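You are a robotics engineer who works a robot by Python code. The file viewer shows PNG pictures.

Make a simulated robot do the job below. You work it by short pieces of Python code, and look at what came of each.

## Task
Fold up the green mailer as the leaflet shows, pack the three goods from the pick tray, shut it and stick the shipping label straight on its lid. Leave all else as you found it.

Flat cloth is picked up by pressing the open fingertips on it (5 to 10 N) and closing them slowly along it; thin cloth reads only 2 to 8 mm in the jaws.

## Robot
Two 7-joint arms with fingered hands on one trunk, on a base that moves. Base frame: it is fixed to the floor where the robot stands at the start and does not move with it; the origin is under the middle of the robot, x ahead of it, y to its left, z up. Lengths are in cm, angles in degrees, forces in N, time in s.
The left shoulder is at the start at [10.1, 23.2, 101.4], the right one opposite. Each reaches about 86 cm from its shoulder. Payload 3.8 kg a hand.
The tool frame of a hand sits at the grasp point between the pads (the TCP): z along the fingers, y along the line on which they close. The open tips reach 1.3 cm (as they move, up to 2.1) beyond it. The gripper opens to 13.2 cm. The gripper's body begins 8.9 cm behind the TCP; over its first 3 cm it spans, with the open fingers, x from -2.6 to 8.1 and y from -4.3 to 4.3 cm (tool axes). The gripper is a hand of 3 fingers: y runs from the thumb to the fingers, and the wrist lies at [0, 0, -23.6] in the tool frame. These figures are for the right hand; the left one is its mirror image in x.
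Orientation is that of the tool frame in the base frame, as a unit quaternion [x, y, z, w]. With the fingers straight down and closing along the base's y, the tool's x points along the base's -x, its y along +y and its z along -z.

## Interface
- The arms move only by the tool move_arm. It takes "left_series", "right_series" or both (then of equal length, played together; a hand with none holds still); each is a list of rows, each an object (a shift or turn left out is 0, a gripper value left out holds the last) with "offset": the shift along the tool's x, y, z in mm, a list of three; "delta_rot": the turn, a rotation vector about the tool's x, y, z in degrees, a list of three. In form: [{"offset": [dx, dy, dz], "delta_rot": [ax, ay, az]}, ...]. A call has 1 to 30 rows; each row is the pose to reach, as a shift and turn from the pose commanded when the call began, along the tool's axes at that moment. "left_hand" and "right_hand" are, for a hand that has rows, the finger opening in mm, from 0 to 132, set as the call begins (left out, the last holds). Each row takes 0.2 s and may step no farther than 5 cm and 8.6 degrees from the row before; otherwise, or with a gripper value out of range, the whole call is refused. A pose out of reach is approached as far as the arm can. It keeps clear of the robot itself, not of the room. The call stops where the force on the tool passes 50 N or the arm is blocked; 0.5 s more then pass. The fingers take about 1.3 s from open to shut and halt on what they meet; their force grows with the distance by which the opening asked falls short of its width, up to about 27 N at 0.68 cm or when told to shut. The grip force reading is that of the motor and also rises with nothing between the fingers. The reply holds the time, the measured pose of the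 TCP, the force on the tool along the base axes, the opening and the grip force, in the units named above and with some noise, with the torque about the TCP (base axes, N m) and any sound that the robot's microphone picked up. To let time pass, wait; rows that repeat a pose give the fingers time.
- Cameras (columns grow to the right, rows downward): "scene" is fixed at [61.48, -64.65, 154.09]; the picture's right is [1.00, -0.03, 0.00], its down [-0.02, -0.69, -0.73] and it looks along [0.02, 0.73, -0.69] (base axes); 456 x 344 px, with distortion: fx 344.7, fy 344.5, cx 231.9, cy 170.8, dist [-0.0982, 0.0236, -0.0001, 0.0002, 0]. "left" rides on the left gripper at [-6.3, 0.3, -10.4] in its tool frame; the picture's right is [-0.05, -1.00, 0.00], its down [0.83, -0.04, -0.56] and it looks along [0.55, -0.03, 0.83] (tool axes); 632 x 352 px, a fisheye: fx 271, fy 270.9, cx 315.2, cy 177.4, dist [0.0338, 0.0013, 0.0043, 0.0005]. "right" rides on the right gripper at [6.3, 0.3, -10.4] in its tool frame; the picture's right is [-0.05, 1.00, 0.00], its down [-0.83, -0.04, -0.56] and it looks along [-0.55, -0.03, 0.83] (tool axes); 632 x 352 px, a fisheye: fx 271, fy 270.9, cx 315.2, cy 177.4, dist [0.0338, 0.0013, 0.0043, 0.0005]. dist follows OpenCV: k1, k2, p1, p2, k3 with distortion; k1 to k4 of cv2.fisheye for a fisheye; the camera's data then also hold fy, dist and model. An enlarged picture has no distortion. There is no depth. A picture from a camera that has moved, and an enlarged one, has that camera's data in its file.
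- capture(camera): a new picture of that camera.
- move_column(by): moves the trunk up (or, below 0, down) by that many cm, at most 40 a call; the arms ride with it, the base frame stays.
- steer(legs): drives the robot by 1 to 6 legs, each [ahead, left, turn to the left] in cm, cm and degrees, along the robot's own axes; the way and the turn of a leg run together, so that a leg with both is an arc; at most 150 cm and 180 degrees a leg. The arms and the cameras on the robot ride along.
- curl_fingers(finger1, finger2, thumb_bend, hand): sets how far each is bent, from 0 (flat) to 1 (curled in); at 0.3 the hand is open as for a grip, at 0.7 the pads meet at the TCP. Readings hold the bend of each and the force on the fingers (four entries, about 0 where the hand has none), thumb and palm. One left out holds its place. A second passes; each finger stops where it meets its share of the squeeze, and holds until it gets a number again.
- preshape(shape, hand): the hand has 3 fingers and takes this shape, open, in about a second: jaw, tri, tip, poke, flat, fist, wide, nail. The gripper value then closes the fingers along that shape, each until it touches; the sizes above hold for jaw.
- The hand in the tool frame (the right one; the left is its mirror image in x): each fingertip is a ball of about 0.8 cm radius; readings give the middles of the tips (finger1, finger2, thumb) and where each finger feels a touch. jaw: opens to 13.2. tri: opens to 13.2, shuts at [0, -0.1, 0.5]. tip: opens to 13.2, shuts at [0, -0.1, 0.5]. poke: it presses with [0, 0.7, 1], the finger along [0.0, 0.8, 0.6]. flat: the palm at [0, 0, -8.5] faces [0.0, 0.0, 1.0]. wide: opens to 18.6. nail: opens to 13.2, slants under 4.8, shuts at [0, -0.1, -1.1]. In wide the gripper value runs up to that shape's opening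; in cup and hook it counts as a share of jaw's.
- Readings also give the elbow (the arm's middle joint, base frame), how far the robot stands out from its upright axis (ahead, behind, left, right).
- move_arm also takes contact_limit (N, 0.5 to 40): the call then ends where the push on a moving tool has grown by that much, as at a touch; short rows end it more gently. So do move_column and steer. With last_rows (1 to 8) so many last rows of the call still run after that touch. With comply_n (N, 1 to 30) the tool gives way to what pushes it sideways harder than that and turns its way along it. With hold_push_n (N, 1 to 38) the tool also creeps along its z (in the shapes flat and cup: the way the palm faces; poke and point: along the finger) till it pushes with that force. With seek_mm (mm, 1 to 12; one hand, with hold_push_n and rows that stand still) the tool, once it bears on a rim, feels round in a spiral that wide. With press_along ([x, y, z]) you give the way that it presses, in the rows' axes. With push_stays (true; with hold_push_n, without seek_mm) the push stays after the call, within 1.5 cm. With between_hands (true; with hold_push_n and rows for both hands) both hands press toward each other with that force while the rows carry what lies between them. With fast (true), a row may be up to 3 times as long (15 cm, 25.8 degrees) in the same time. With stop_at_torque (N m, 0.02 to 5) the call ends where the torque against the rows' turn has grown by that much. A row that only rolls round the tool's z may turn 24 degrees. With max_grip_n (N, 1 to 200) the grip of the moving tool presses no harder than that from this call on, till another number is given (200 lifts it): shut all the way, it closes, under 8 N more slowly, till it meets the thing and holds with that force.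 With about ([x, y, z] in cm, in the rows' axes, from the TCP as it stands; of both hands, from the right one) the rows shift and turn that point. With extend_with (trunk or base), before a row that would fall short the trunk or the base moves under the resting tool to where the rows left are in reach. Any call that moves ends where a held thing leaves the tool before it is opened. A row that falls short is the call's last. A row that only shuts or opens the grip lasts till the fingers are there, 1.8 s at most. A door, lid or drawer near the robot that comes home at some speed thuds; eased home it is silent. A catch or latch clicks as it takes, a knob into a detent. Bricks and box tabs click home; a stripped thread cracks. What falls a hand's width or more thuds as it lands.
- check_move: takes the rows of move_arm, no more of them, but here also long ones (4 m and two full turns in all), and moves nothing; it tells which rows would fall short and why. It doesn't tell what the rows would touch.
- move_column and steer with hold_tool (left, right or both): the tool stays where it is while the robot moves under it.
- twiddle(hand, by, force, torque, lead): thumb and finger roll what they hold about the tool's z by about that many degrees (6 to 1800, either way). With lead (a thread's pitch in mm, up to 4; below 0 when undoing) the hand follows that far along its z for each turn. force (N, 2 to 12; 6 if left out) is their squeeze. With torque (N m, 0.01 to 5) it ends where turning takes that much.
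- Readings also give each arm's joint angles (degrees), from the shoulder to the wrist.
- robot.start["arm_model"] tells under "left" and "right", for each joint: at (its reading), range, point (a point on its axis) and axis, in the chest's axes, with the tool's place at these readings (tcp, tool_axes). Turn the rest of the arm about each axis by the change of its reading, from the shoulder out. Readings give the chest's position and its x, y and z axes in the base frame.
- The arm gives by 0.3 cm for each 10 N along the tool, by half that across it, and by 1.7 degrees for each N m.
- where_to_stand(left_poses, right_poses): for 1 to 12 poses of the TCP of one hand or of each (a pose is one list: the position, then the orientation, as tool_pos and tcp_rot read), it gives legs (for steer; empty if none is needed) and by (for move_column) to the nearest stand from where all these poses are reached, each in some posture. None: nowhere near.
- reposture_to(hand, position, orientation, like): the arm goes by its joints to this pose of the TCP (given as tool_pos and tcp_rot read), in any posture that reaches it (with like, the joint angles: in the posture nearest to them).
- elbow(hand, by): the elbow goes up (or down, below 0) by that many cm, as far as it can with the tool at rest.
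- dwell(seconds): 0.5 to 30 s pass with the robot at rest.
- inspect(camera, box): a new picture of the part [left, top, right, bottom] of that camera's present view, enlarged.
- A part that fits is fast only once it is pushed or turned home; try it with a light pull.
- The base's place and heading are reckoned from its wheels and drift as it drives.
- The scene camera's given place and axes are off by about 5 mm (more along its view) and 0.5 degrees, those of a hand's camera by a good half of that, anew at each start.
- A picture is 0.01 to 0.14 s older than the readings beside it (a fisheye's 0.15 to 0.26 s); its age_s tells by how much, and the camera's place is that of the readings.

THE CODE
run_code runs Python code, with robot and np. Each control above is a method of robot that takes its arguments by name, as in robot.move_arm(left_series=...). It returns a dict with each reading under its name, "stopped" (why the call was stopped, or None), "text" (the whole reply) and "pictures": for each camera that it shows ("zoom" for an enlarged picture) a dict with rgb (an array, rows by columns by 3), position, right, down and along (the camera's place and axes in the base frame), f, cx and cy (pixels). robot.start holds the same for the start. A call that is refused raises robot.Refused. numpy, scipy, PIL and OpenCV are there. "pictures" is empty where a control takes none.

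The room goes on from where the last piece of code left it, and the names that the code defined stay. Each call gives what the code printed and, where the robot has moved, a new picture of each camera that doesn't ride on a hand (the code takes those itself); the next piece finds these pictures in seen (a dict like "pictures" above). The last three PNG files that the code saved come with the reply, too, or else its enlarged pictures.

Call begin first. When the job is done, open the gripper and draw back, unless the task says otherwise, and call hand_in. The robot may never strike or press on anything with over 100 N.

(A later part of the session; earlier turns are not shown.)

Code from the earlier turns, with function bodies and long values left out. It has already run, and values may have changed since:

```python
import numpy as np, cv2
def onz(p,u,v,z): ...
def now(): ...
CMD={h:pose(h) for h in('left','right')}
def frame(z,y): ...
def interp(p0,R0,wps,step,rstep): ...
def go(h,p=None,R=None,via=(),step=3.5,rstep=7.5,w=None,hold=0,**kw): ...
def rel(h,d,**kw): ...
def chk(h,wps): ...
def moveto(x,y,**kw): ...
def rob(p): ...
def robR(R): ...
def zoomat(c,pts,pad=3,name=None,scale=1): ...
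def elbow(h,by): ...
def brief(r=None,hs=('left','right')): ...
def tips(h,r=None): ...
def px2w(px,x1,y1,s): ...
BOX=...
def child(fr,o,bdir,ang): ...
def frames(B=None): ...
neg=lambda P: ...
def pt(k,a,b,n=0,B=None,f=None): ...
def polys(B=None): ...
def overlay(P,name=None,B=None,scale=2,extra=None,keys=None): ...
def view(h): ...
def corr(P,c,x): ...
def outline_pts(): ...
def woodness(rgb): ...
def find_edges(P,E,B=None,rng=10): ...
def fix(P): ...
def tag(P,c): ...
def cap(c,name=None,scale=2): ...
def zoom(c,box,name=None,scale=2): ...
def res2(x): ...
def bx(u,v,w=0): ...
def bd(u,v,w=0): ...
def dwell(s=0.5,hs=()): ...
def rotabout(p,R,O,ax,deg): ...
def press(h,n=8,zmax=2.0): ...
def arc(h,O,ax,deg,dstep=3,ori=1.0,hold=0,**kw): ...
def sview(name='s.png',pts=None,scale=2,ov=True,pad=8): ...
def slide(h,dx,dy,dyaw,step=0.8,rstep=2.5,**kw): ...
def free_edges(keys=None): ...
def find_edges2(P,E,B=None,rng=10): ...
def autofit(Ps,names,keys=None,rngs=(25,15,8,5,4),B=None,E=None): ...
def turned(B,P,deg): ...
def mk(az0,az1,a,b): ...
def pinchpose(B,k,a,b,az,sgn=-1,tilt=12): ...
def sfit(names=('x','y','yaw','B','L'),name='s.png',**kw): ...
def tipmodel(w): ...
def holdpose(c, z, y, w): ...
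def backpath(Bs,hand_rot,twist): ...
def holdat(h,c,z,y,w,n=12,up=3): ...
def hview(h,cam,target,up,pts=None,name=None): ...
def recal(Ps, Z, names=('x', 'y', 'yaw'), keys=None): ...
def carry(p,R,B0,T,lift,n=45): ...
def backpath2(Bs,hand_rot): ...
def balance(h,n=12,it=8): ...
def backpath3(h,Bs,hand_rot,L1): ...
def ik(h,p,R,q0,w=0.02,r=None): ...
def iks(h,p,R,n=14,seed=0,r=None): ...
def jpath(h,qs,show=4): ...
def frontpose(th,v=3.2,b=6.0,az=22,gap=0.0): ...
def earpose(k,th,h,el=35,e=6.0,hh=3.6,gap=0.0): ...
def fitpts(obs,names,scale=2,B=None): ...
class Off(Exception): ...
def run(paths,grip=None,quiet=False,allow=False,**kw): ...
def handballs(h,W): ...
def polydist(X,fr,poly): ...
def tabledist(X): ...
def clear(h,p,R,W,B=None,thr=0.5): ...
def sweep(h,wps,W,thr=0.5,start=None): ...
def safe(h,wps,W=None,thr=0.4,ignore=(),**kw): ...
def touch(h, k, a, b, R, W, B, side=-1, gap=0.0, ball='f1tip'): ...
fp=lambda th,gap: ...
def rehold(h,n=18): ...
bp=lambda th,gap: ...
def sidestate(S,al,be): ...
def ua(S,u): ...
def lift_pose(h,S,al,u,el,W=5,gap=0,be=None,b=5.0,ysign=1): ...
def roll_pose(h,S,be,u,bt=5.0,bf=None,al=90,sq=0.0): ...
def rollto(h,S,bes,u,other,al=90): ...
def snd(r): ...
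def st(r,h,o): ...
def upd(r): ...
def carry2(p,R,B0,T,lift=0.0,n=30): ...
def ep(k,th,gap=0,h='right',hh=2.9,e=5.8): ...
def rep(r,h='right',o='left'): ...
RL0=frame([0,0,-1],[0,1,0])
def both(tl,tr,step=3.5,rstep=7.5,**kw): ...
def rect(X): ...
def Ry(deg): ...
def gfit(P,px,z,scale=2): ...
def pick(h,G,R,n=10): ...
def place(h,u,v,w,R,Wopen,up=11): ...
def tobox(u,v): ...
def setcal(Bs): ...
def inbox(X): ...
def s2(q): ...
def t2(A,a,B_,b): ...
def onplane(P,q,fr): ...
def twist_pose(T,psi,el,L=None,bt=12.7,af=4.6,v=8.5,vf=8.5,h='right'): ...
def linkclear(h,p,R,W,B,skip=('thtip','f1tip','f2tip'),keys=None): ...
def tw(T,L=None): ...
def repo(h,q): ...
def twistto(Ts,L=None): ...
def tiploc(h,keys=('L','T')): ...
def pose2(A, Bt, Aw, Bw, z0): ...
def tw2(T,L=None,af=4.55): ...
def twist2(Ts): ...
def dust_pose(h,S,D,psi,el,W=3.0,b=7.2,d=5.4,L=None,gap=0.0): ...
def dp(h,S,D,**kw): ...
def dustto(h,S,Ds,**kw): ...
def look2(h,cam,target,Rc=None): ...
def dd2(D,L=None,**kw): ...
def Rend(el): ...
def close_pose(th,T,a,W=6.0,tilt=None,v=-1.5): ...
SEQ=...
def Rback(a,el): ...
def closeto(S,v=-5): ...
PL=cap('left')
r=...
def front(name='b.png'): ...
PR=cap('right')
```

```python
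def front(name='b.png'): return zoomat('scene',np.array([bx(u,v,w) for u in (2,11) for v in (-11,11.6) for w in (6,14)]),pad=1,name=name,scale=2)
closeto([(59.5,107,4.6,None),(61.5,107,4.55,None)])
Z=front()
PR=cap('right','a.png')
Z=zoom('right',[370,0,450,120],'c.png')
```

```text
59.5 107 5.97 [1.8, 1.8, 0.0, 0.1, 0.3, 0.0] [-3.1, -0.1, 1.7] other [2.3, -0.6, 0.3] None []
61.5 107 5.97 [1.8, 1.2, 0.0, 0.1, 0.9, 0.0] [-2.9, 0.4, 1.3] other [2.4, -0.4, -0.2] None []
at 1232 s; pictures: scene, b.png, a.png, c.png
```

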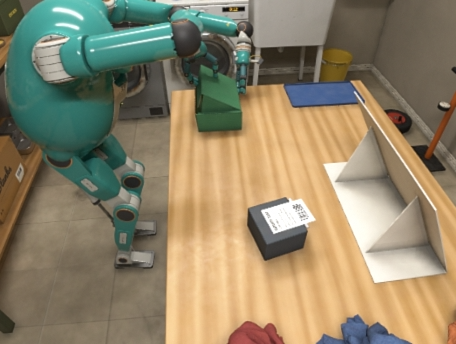

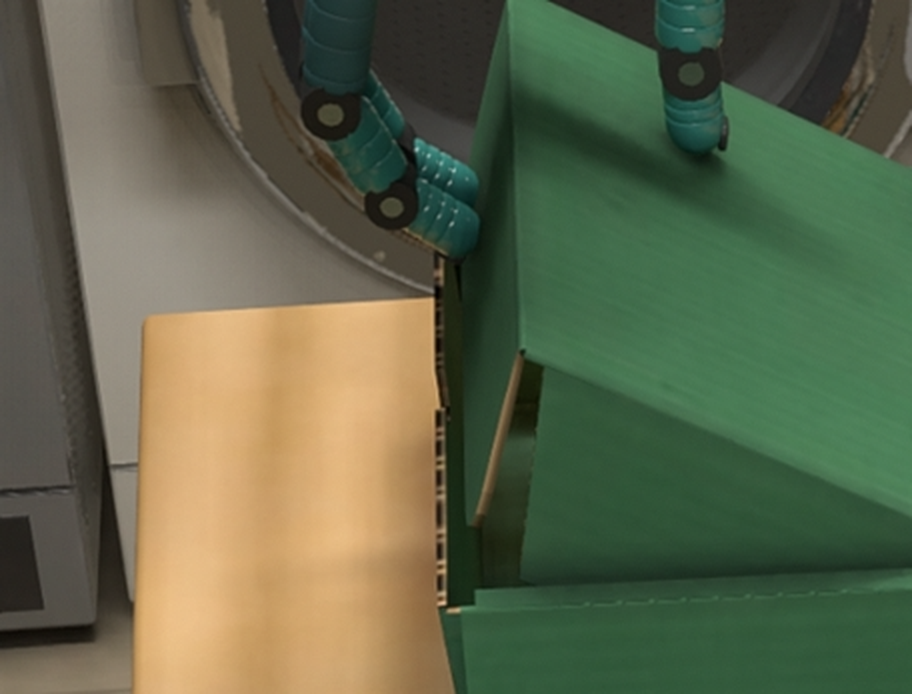

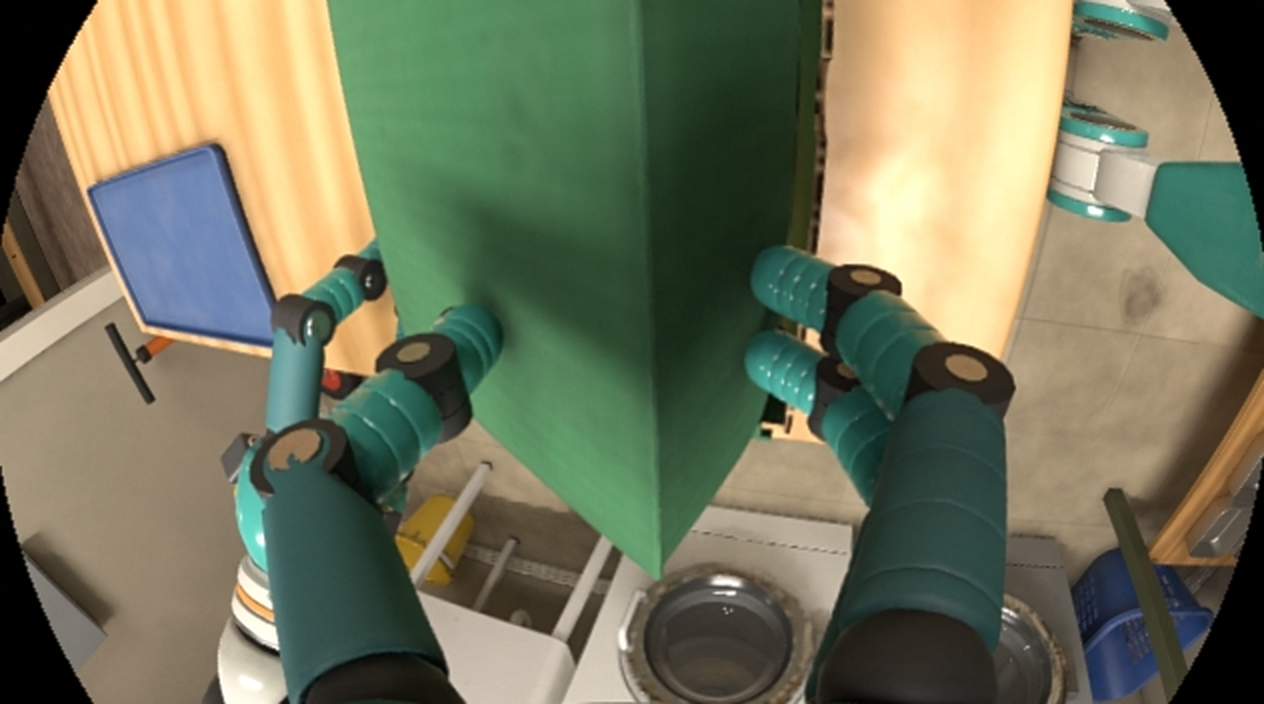

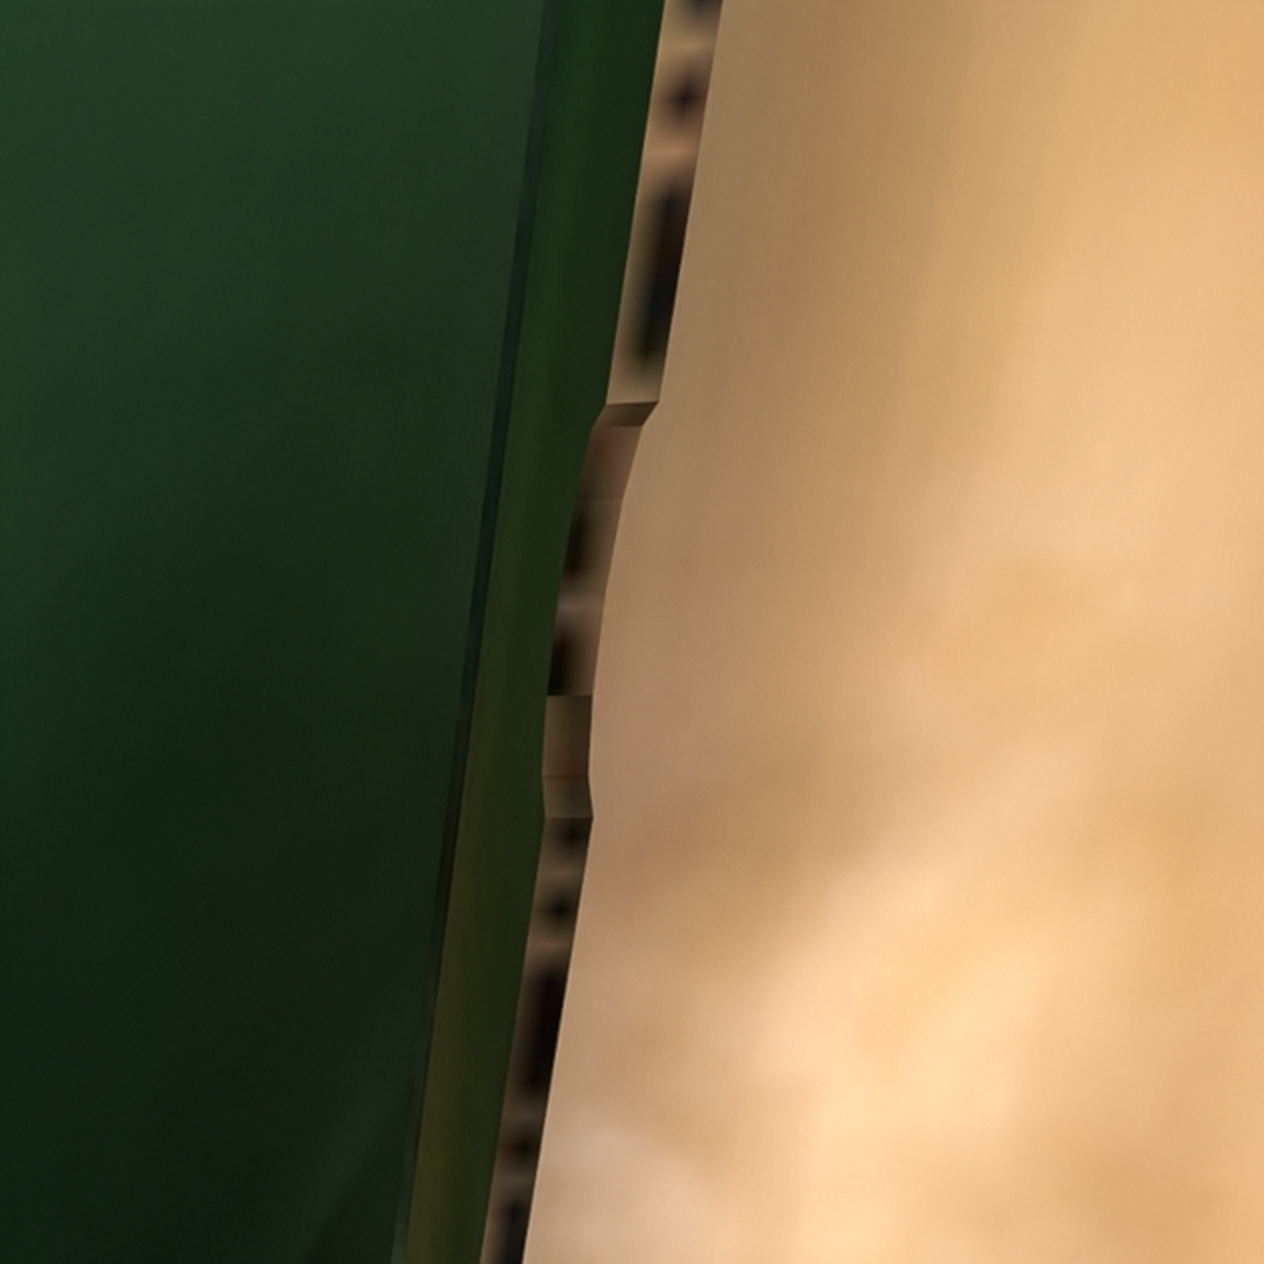

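```python
closeto([(64,105.5,4.5,None),(66.5,104.5,4.4,None),(69,103.5,4.3,None)])
Z=front()
PR=cap('right','a.png'); tiploc('right')
```

```text
64 105.5 6.05 [1.3, 1.1, 0.1, 0.0, 0.9, 0.0] [-1.6, 0.0, 2.4] other [2.9, 0.1, 1.1] None []
66.5 104.5 6.03 [1.1, 1.1, 0.0, 0.0, 1.4, 0.0] [-1.3, -0.3, 0.8] other [2.6, -0.6, 0.8] None []
69 103.5 6.03 [1.0, 1.0, 0.0, 0.0, 2.4, 0.0] [-0.4, -0.3, 1.4] other [1.8, -1.0, 1.2] None []
f1 {'L': [-3.87, 14.88, 4.38], 'T': [-3.87, 4.27, -0.98]}
f2 {'L': [-6.27, 14.87, 4.46], 'T': [-6.27, 4.35, -1.0]}
th {'L': [-5.12, 9.3, -1.1], 'T': [-5.12, 0.24, 5.72]}
at 1234 s; pictures: scene, b.png, a.png
```

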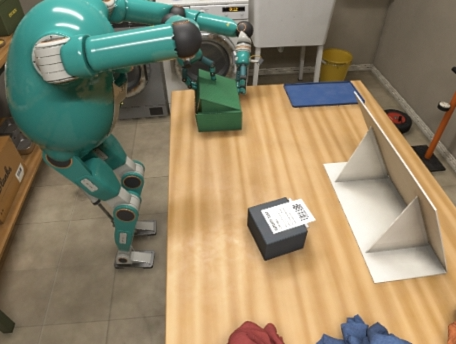

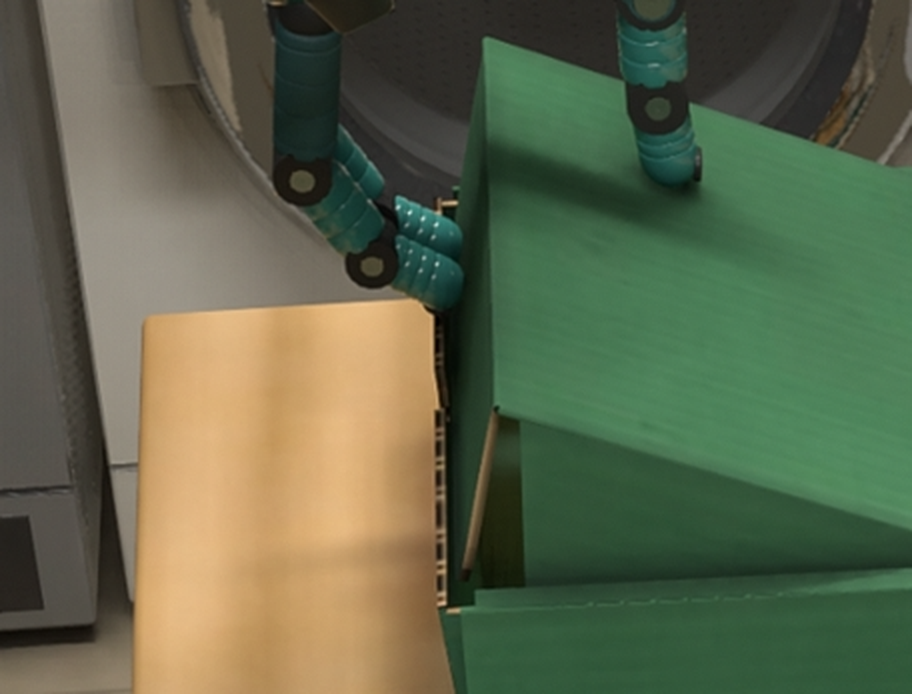

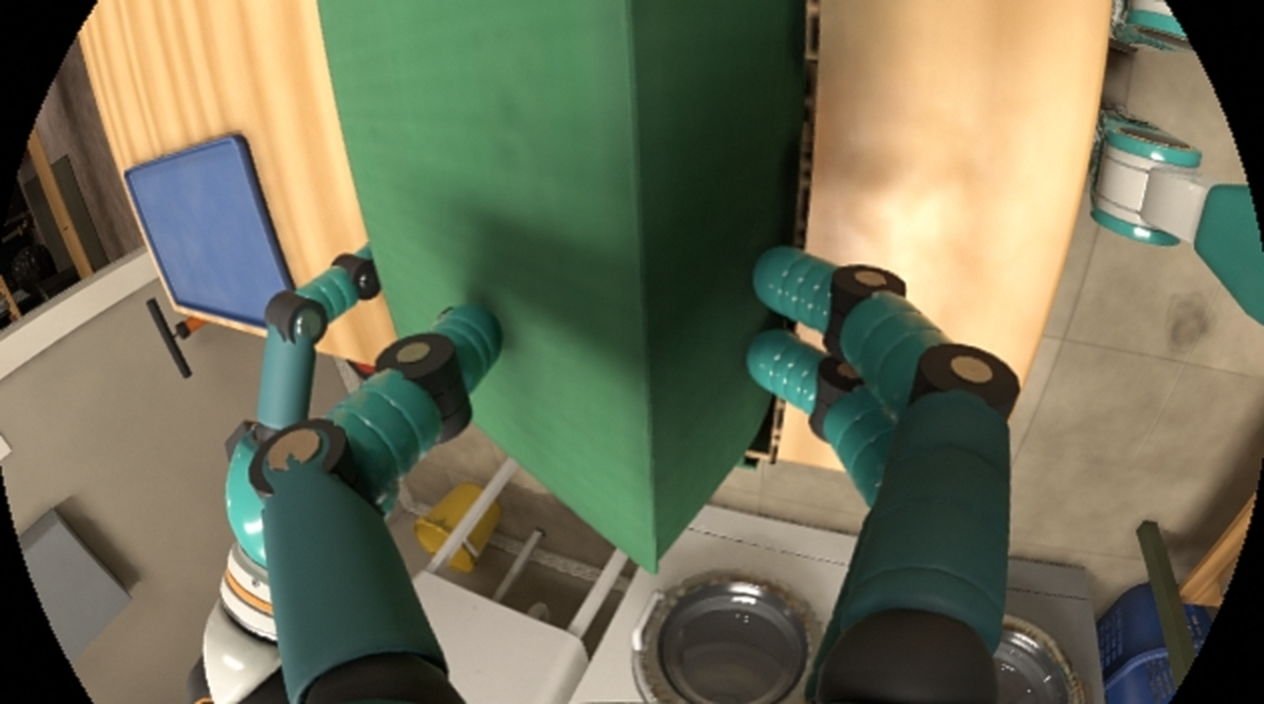

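```python
FT=np.array(now()['right_fingertips'])
def thumb_pose(th,tilt,b=9.5,v=-5):
    B={**BOX,'L':th+90-BOX['B']}; f=frames(B); y=np.array(bd(np.cos(np.radians(tilt)),0,-np.sin(np.radians(tilt)))); z=np.cross(y,bd(0,1)); z=z if z[2]<0 else -z; R=frame(z,y)
    return pt('L',v,b,-1.0,f=f)-R.apply(FT[2]),R,B
for th,tl in [(71,22),(73,17),(76,12),(80,8),(84,5),(87,3)]:
    p,R,B=thumb_pose(th,tl,b=9.3); ps=interp(*CMD['right'],[(p,R)],0.3,2.5); r=run({'right':ps+[ps[-1]]},quiet=True,allow=True); print(th,end=' '); rep(r); BOX['L']=B['L']
    if r['stopped'] or r['right_force'][2]>12: break
BOX['T']=88
Z=sview('b.png',ov=False)
PR=cap('right','a.png')
```

```text
71 5.9 [0.3, 0.2, 0.0, 0.0, 2.9, 0.0] [0.6, -0.2, 2.9] other [1.2, -0.5, 0.7] None []
73 5.94 [0.1, 0.0, 0.0, 0.0, 3.0, 0.0] [1.1, 0.7, 1.8] other [-0.8, -0.5, -1.8] None []
76 5.97 [0.1, 0.0, 0.1, 0.0, 3.1, 0.0] [0.6, -0.3, 2.3] other [-0.6, 0.3, -0.4] None []
80 6.0 [0.0, 0.0, 0.0, 0.0, 2.0, 0.0] [1.7, -0.6, 1.8] other [0.0, 0.9, 0.0] None []
84 5.96 [0.0, 0.1, 0.1, 0.1, 2.5, 0.0] [0.2, -0.5, 2.4] other [-0.2, 0.0, -0.1] None []
87 5.96 [0.0, 0.0, 0.1, 0.0, 1.9, 0.0] [0.6, -0.9, 0.8] other [0.4, -0.3, 0.9] None []
at 1239 s; pictures: scene, b.png, a.png
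```

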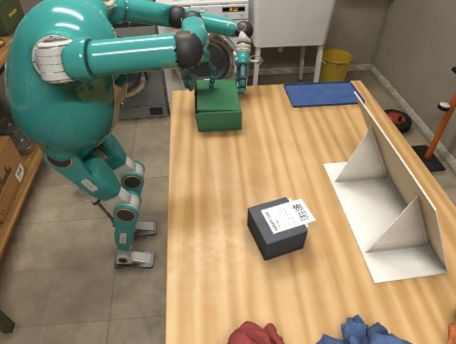

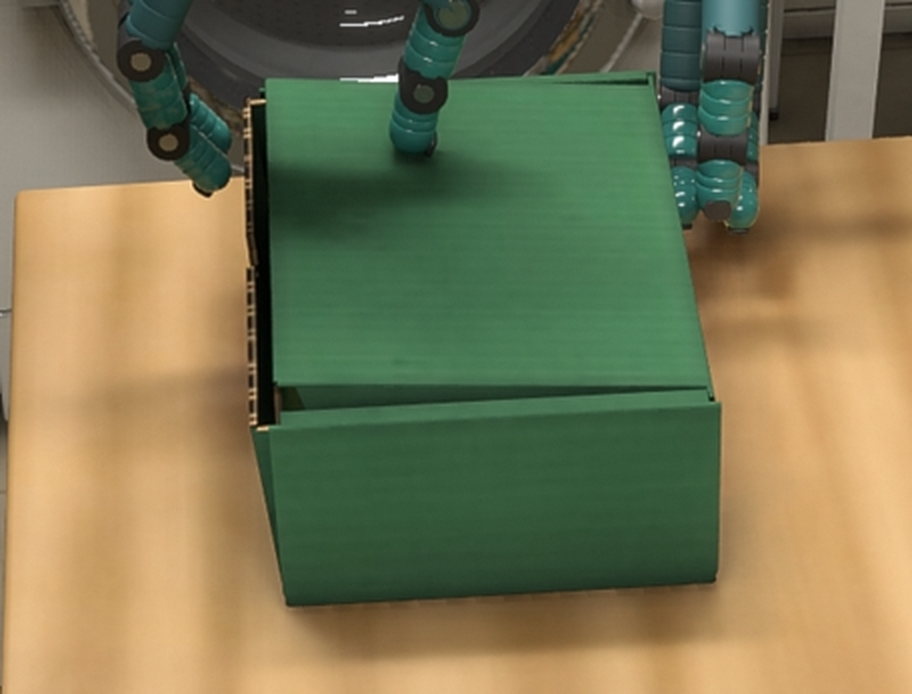

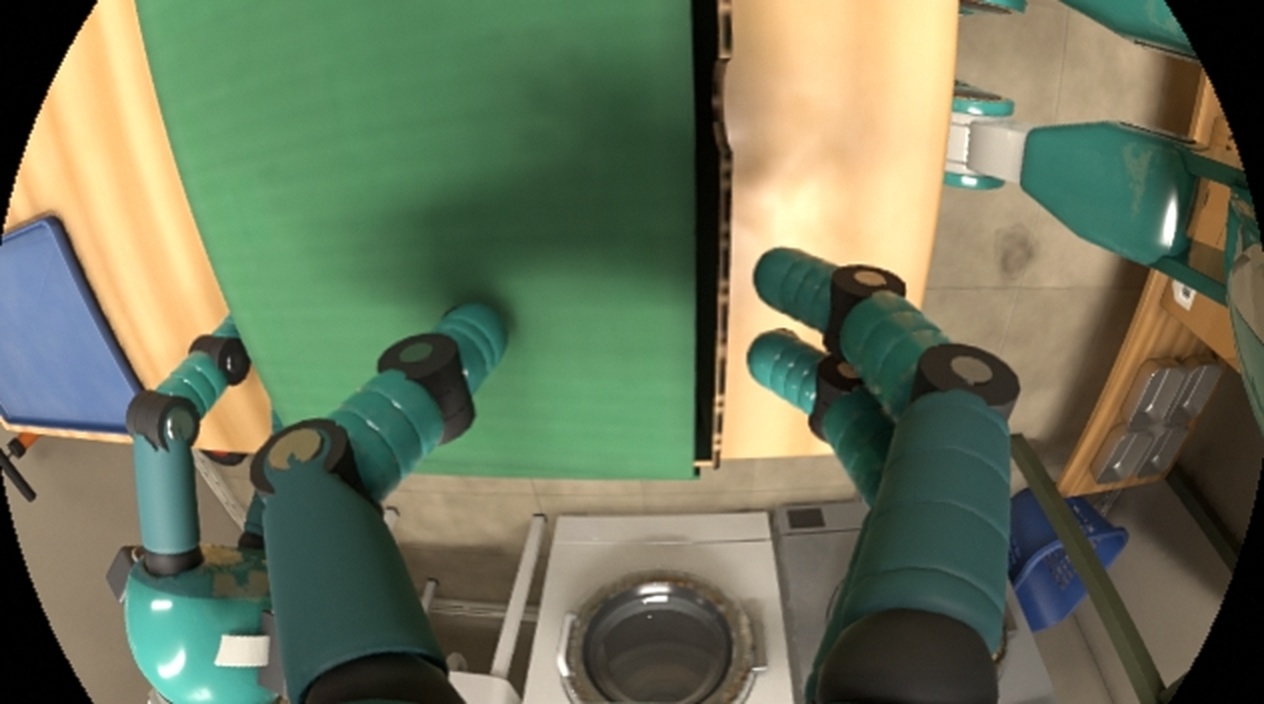

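```python
for k in range(12):
    r=rel('right',[0,0,-0.15],step=0.15,hold=1,quiet=True); print(round(tips('right')[2][2],2),end=' '); rep(r)
    if r['right_finger forces'][4]>9: break
r=dwell(3.0)
Z=sview('a.png',ov=False)
for k in range(8):
    r=rel('right',[0,0,0.2],step=0.2,hold=1,quiet=True); print(round(tips('right')[2][2],2),end=' '); rep(r)
r=rel('right',[0,0,2.5],step=0.5,quiet=True); r=dwell(2)
Z=sview('b.png',ov=False)
```

```text
89.18 5.89 [0.0, 0.0, 0.1, 0.0, 2.2, 0.0] [-0.8, -0.7, 2.5] other [0.8, 0.7, 0.4] None []
89.03 5.95 [0.0, 0.1, 0.1, 0.1, 1.6, 0.1] [-0.2, 0.1, 1.5] other [-0.1, -1.4, -0.7] None []
88.85 5.97 [0.1, 0.0, 0.0, 0.1, 1.6, 0.1] [0.0, -0.3, 1.3] other [-0.1, 0.5, 0.9] None []
88.66 6.1 [0.0, 0.1, 0.0, 0.1, 1.7, 0.0] [-0.6, 0.3, 1.6] other [0.5, -0.3, -0.2] None []
88.67 5.99 [0.0, 0.0, 0.0, 0.0, 1.5, 0.0] [-0.3, -0.7, 2.2] other [-0.3, 0.5, 0.9] None []
88.35 5.99 [0.2, 0.0, 0.1, 0.1, 2.4, 0.0] [-0.6, 0.0, 2.3] other [-0.3, 0.4, 0.7] None []
88.31 6.04 [0.0, 0.1, 0.0, 0.1, 4.7, 0.0] [0.7, -1.0, 4.7] other [0.0, 0.3, -0.5] None []
88.26 6.02 [0.0, 0.1, 0.1, 0.1, 6.7, 0.0] [-0.6, -1.6, 6.2] other [-0.3, 0.4, 0.8] None []
88.29 5.95 [0.0, 0.0, 0.1, 0.0, 11.5, 0.0] [-2.0, -2.8, 11.8] other [0.4, -0.1, -0.1] None []
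88.39 6.06 [0.1, 0.1, 0.1, 0.1, 6.3, 0.0] [-1.1, -1.8, 6.5] other [-0.4, -0.2, -0.9] None []
88.38 6.06 [0.1, 0.0, 0.1, 0.0, 2.6, 0.1] [-0.2, -0.4, 2.7] other [0.4, -0.5, 0.4] None []
88.45 6.0 [0.0, 0.0, 0.0, 0.0, 0.1, 0.0] [0.5, -1.3, -0.5] other [-0.1, 0.3, 0.6] None []
88.76 6.0 [0.1, 0.0, 0.1, 0.0, 0.1, 0.0] [0.6, 0.2, 0.2] other [-0.9, -0.1, -0.3] None []
88.82 6.0 [0.0, 0.1, 0.1, 0.1, 0.1, 0.1] [0.0, 1.0, -0.1] other [-0.3, 0.3, 0.9] None []
89.09 6.0 [0.0, 0.0, 0.0, 0.0, 0.0, 0.1] [0.4, 0.1, -0.8] other [-0.1, 0.6, 0.1] None []
89.14 6.0 [0.0, 0.0, 0.1, 0.0, 0.1, 0.0] [0.4, -0.4, -0.8] other [-1.2, -0.4, 0.2] None []
89.52 6.0 [0.1, 0.0, 0.0, 0.0, 0.0, 0.0] [-0.9, -0.2, 1.4] other [-0.8, 0.7, 0.4] None []
at 1256 s; pictures: scene, a.png, b.png
```

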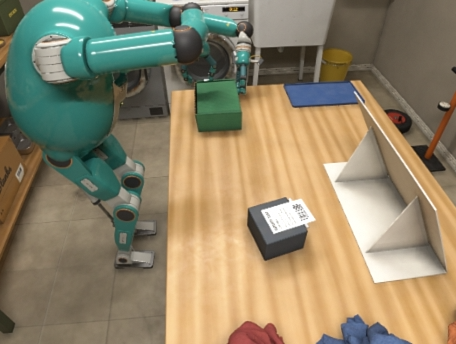

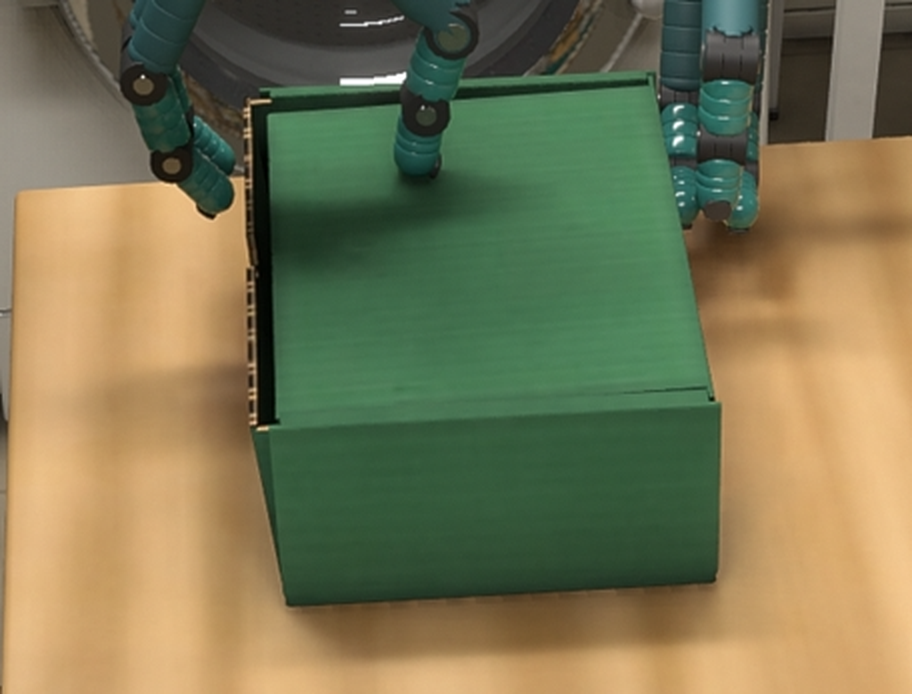

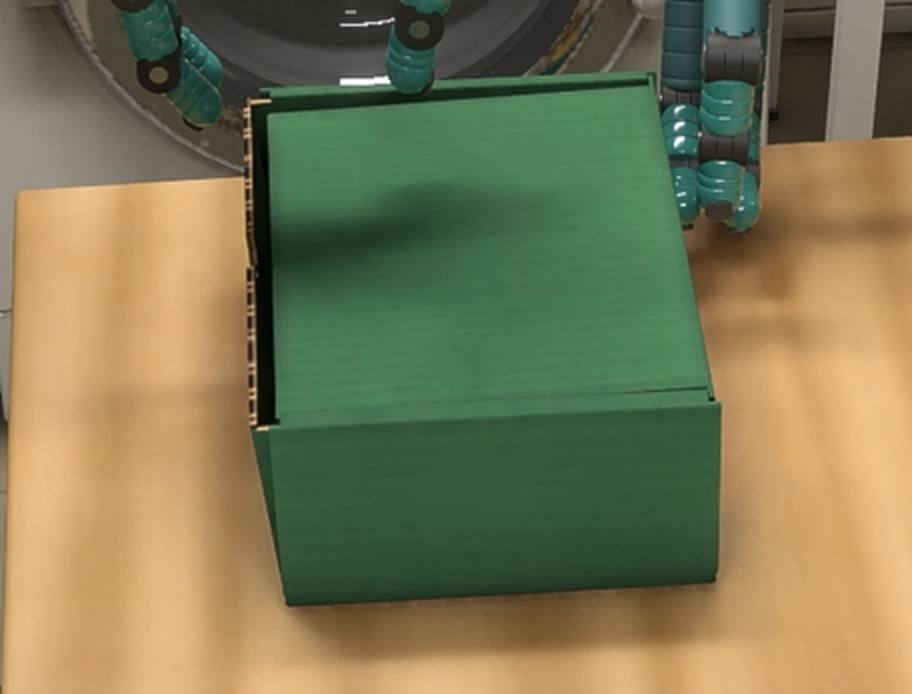

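```python
BOX.update(L=92.5,T=86,B=89.5,F=85)
Z=zoomat('scene',np.vstack(list(polys().values())),pad=8)
tl=28; y=np.array(bd(np.cos(np.radians(tl)),0,-np.sin(np.radians(tl)))); z=np.cross(y,bd(0,1)); z=z if z[2]<0 else -z; Rp=frame(z,y)
fm=(FT[0]+FT[1])/2
pp=pt('F',5,6.3,-1.3)-Rp.apply(fm); print(clear('right',pp,Rp,6,thr=1.0))
r=go('right',pp,Rp,via=[(pp+[-0.5,0,3],Rp)],step=1,quiet=True); rep(r)
for k in range(14):
    r=rel('right',bd(-0.15,0),step=0.15,hold=1,quiet=True); F=sum(r['right_finger forces'][:2]); print(inbox(tips('right')[0]),end=' '); rep(r)
    if F>6: break
dwell(3.0)
Z=sview('a.png',ov=False)
r=rel('right',bd(1.5,0),step=0.15,quiet=True); r=rel('right',[0,0,5],step=1,quiet=True); dwell(2)
Z=sview('b.png',ov=False)
```

```text
{'F': (0.4, 'f2tip')}
6.0 [0.0, 0.0, 0.0, 0.1, 0.0, 0.0] [-0.1, -0.2, 0.7] other [0.0, 0.1, 0.6] None []
[ 9.54 -3.78  6.13] 6.0 [0.0, 0.1, 0.1, 0.1, 0.0, 0.0] [0.1, 0.6, 0.2] other [0.3, -0.1, -0.1] None []
[ 9.53 -3.91  6.14] 6.0 [0.1, 0.0, 0.0, 0.0, 0.1, 0.0] [-0.3, -0.6, 0.6] other [-0.5, -0.2, -0.3] None []
[ 9.34 -3.93  6.09] 6.0 [0.0, 0.1, 0.1, 0.0, 0.0, 0.0] [0.2, 0.6, -0.1] other [0.6, 0.2, 0.5] None []
[ 9.22 -3.89  6.15] 6.0 [0.0, 0.0, 0.1, 0.1, 0.1, 0.0] [0.5, 1.0, 0.1] other [-0.6, -0.1, -0.7] None []
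[ 9.01 -3.98  6.07] 6.0 [0.0, 0.0, 0.1, 0.0, 0.0, 0.0] [0.7, 0.1, -0.1] other [-0.1, 0.4, 0.0] None []
[ 8.82 -3.84  6.13] 6.0 [0.0, 0.0, 0.0, 0.0, 0.1, 0.0] [0.1, 0.2, 0.5] other [-1.2, 0.2, 0.7] None []
[ 8.83 -3.8   6.04] 6.02 [0.1, 0.2, 0.1, 0.0, 0.0, 0.0] [-0.2, -0.2, -0.6] other [0.5, 0.9, 0.0] None []
[ 8.7  -3.96  6.07] 6.06 [0.5, 0.6, 0.0, 0.0, 0.1, 0.1] [-0.9, 0.3, -0.3] other [-0.6, 0.2, -0.6] None []
[ 8.57 -3.82  6.09] 6.07 [1.1, 1.3, 0.0, 0.0, 0.0, 0.0] [-2.7, 0.5, 0.0] other [0.8, 0.8, 0.1] None []
[ 8.46 -3.89  6.12] 6.09 [1.5, 1.6, 0.0, 0.0, 0.0, 0.0] [-3.0, -0.3, -0.6] other [1.6, 0.9, 1.6] None []
[ 8.27 -3.85  6.08] 6.08 [1.7, 1.6, 0.0, 0.0, 0.0, 0.0] [-2.8, -0.1, -0.7] other [2.1, 0.9, 1.1] None []
[ 8.03 -3.88  6.17] 5.99 [1.7, 1.6, 0.0, 0.0, 0.0, 0.0] [-2.7, 0.5, 0.0] other [3.1, -0.8, -0.1] None []
[ 8.05 -3.95  6.08] 5.99 [1.7, 1.8, 0.0, 0.0, 0.0, 0.0] [-3.8, -1.1, 0.6] other [3.3, 1.5, 0.9] None []
[ 7.72 -3.86  6.09] 5.99 [1.8, 2.2, 0.0, 0.1, 0.0, 0.0] [-4.7, -0.4, 0.4] other [3.6, 0.0, 0.2] None []
at 1275 s; pictures: scene, a.png, b.png
```

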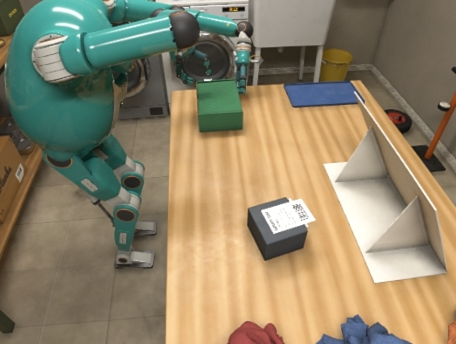

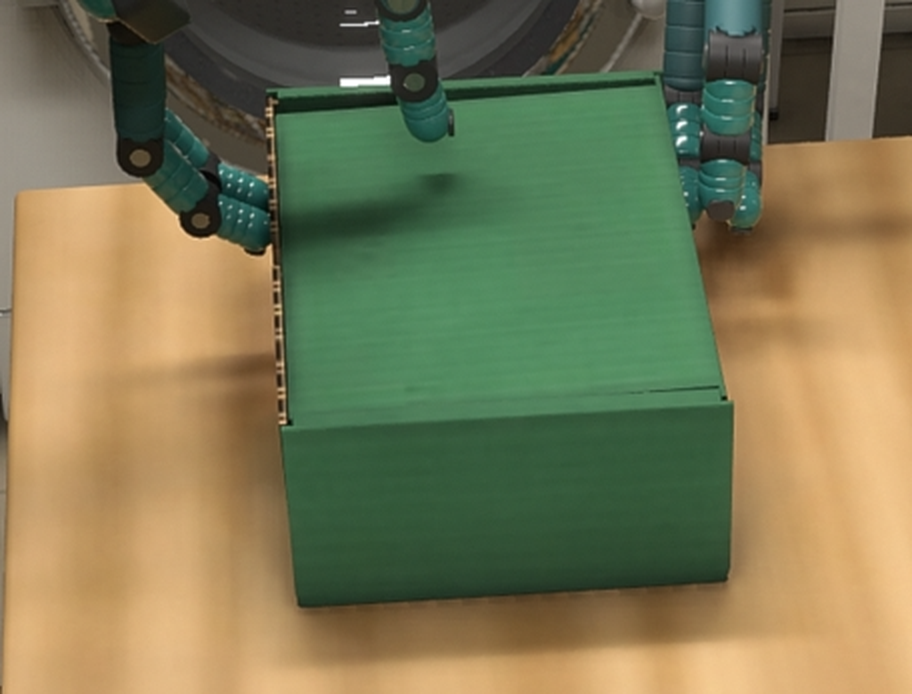

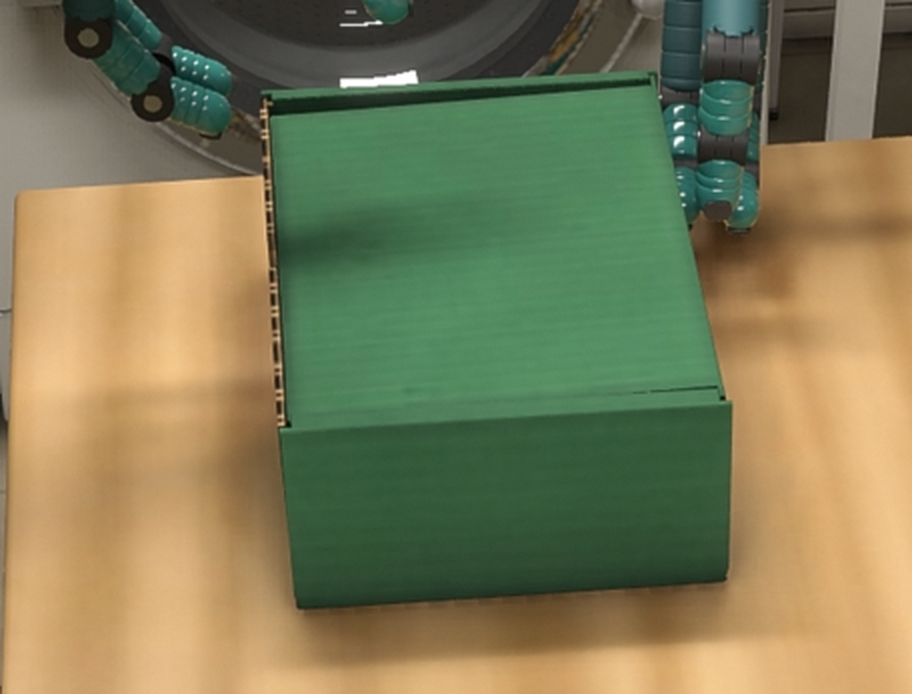

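```python
BOX.update(F=89.5,x=BOX['x']+0.7)
pl_,Rl_=CMD['left']
r=go('left',pl_+bd(-1.5,0),Rl_,step=0.7,quiet=True)
r=safe('left',[(pl_+bd(-2,-6,9),Rl_),(rob([42,23,101]),robR(RL0))],1.2,quiet=True)
print(now()['right_joint angles'],[l for l in now()['text'].split('\n') if 'allow' in l])
Rr1=frame([0,0,-1],[-1,0,0])
r=safe('right',[(CMD['right'][0]+[0,0,6],Rr1),(rob([40,-10,102]),Rr1),(rob([42,-23,102]),Rr1)],6,quiet=True); brief()
r=moveto(8,3)
```

```text
sweep left {}
[115.2, 26.1, -85.6, 115.0, -111.2, 87.7, 115.9] ["left joints allow a turn about the tool's z of: [140.0, -200.0]"]
sweep right {}
l p [ 52.22  67.21 100.91] z [ 0.  0. -1.] y [0.03 1.   0.  ] F [-0.4, 0.3, -0.1] w 1.25 g 0.1
r p [ 50.78  21.16 102.17] z [-0.  0. -1.] y [-1. -0.  0.] F [-0.7, 0.0, 0.8] w 5.99 g 0.0
   elb [37.5, 92.75, 118.4] q [88.6, 75.5, -51.4, 117.6, -79.3, 100.5, -25.9]
   elb [34.75, -3.69, 122.94] q [100.9, 78.3, -65.2, 117.7, -74.6, 94.4, 62.4]
[8.13, 3.09, -1.8] None [50.5, 28.0, 55.1, 54.4]
at 1287 s; pictures: scene
```

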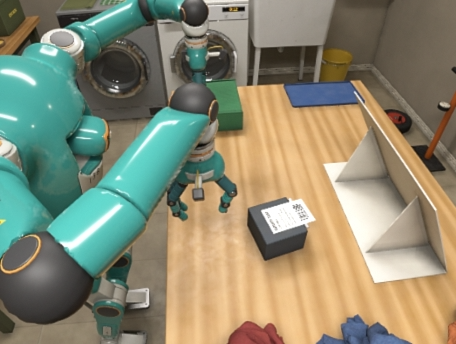

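```python
ZS=fix(zoom('scene',[240,190,325,265]))
LC=[onz(ZS,*s2(q),88.5) for q in [(254,185),(621,79),(756,277),(371,398)]]; print(np.array(LC)); c,a=rect(LC)
pl=look2('left',c+[-3,15,21],c+[1,0,0],Rc=frame([0,0,-1],[-1,0,0])); pr=look2('right',c+[-3,-15,21],c+[1,0,0])
for h_,q in(('left',pl),('right',pr)): print(q[0],q[1].apply([0,0,1]),q[1].apply([0,1,0])); t=chk(h_,[q])
```

```text
[[ 63.82  -9.96  88.5 ]
 [ 74.74  -7.27  88.5 ]
 [ 76.54 -14.52  88.5 ]
 [ 65.62 -17.26  88.5 ]]
centre [ 70.18 -12.25  88.5 ] size 11.25 7.5 long dir 14.0
[69.   -3.8  99.41] [ 0.11 -0.03 -0.99] [-0.99 -0.06 -0.11]
every row is in reach
left fingertips at the last pose, as now bent (base frame): [[67.6, -2.7, 98.7], [67.7, -5.0, 98.8], [70.5, -3.7, 99.2]]
[ 68.98 -20.7   99.41] [ 0.09  0.03 -1.  ] [-0.99  0.09 -0.09]
every row is in reach
right fingertips at the last pose, as now bent (base frame): [[65.2, -21.6, 98.5], [65.4, -19.2, 98.6], [72.9, -21.1, 99.4]]
at 1287 s; pictures: scene, 1370_zoom.png
```

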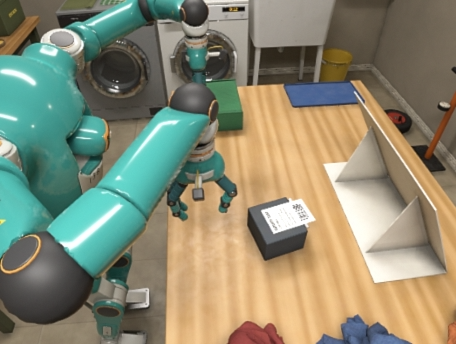

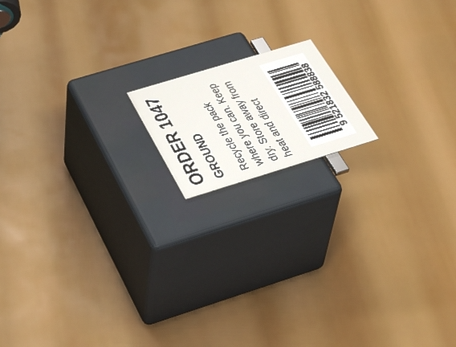

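```python
pl=(pl[0]+[0,2,0],pl[1]); pr=(pr[0]+[0,-2,0],pr[1])
r=both([pl],[pr],grip={'left':125,'right':125},quiet=True); dwell(0.7); brief()
PP=np.array(LC+[c+[dx,dy,dz] for dx in(-8,7) for dy in(-8,8) for dz in(0,-6)])
PL=zoomat('left',PP,pad=2,name='a.png',scale=2); PR=zoomat('right',PP,pad=2,name='b.png',scale=2)
```

```text
l p [68.86 -1.69 99.3 ] z [ 0.11 -0.03 -0.99] y [-0.99 -0.06 -0.11] F [0.9, -0.2, 0.3] w 12.47 g 0.1
r p [ 69.13 -22.72  99.45] z [ 0.09  0.03 -1.  ] y [-0.99  0.09 -0.09] F [0.9, -1.1, -0.2] w 12.56 g 0.1
   elb [46.79, 21.16, 118.51] q [109.7, 20.2, -64.6, 49.9, -97.8, 93.9, 57.1]
   elb [40.86, -37.51, 119.48] q [101.0, 57.6, -68.4, 70.6, -87.6, 91.2, 38.9]
at 1290 s; pictures: scene, a.png, b.png
```

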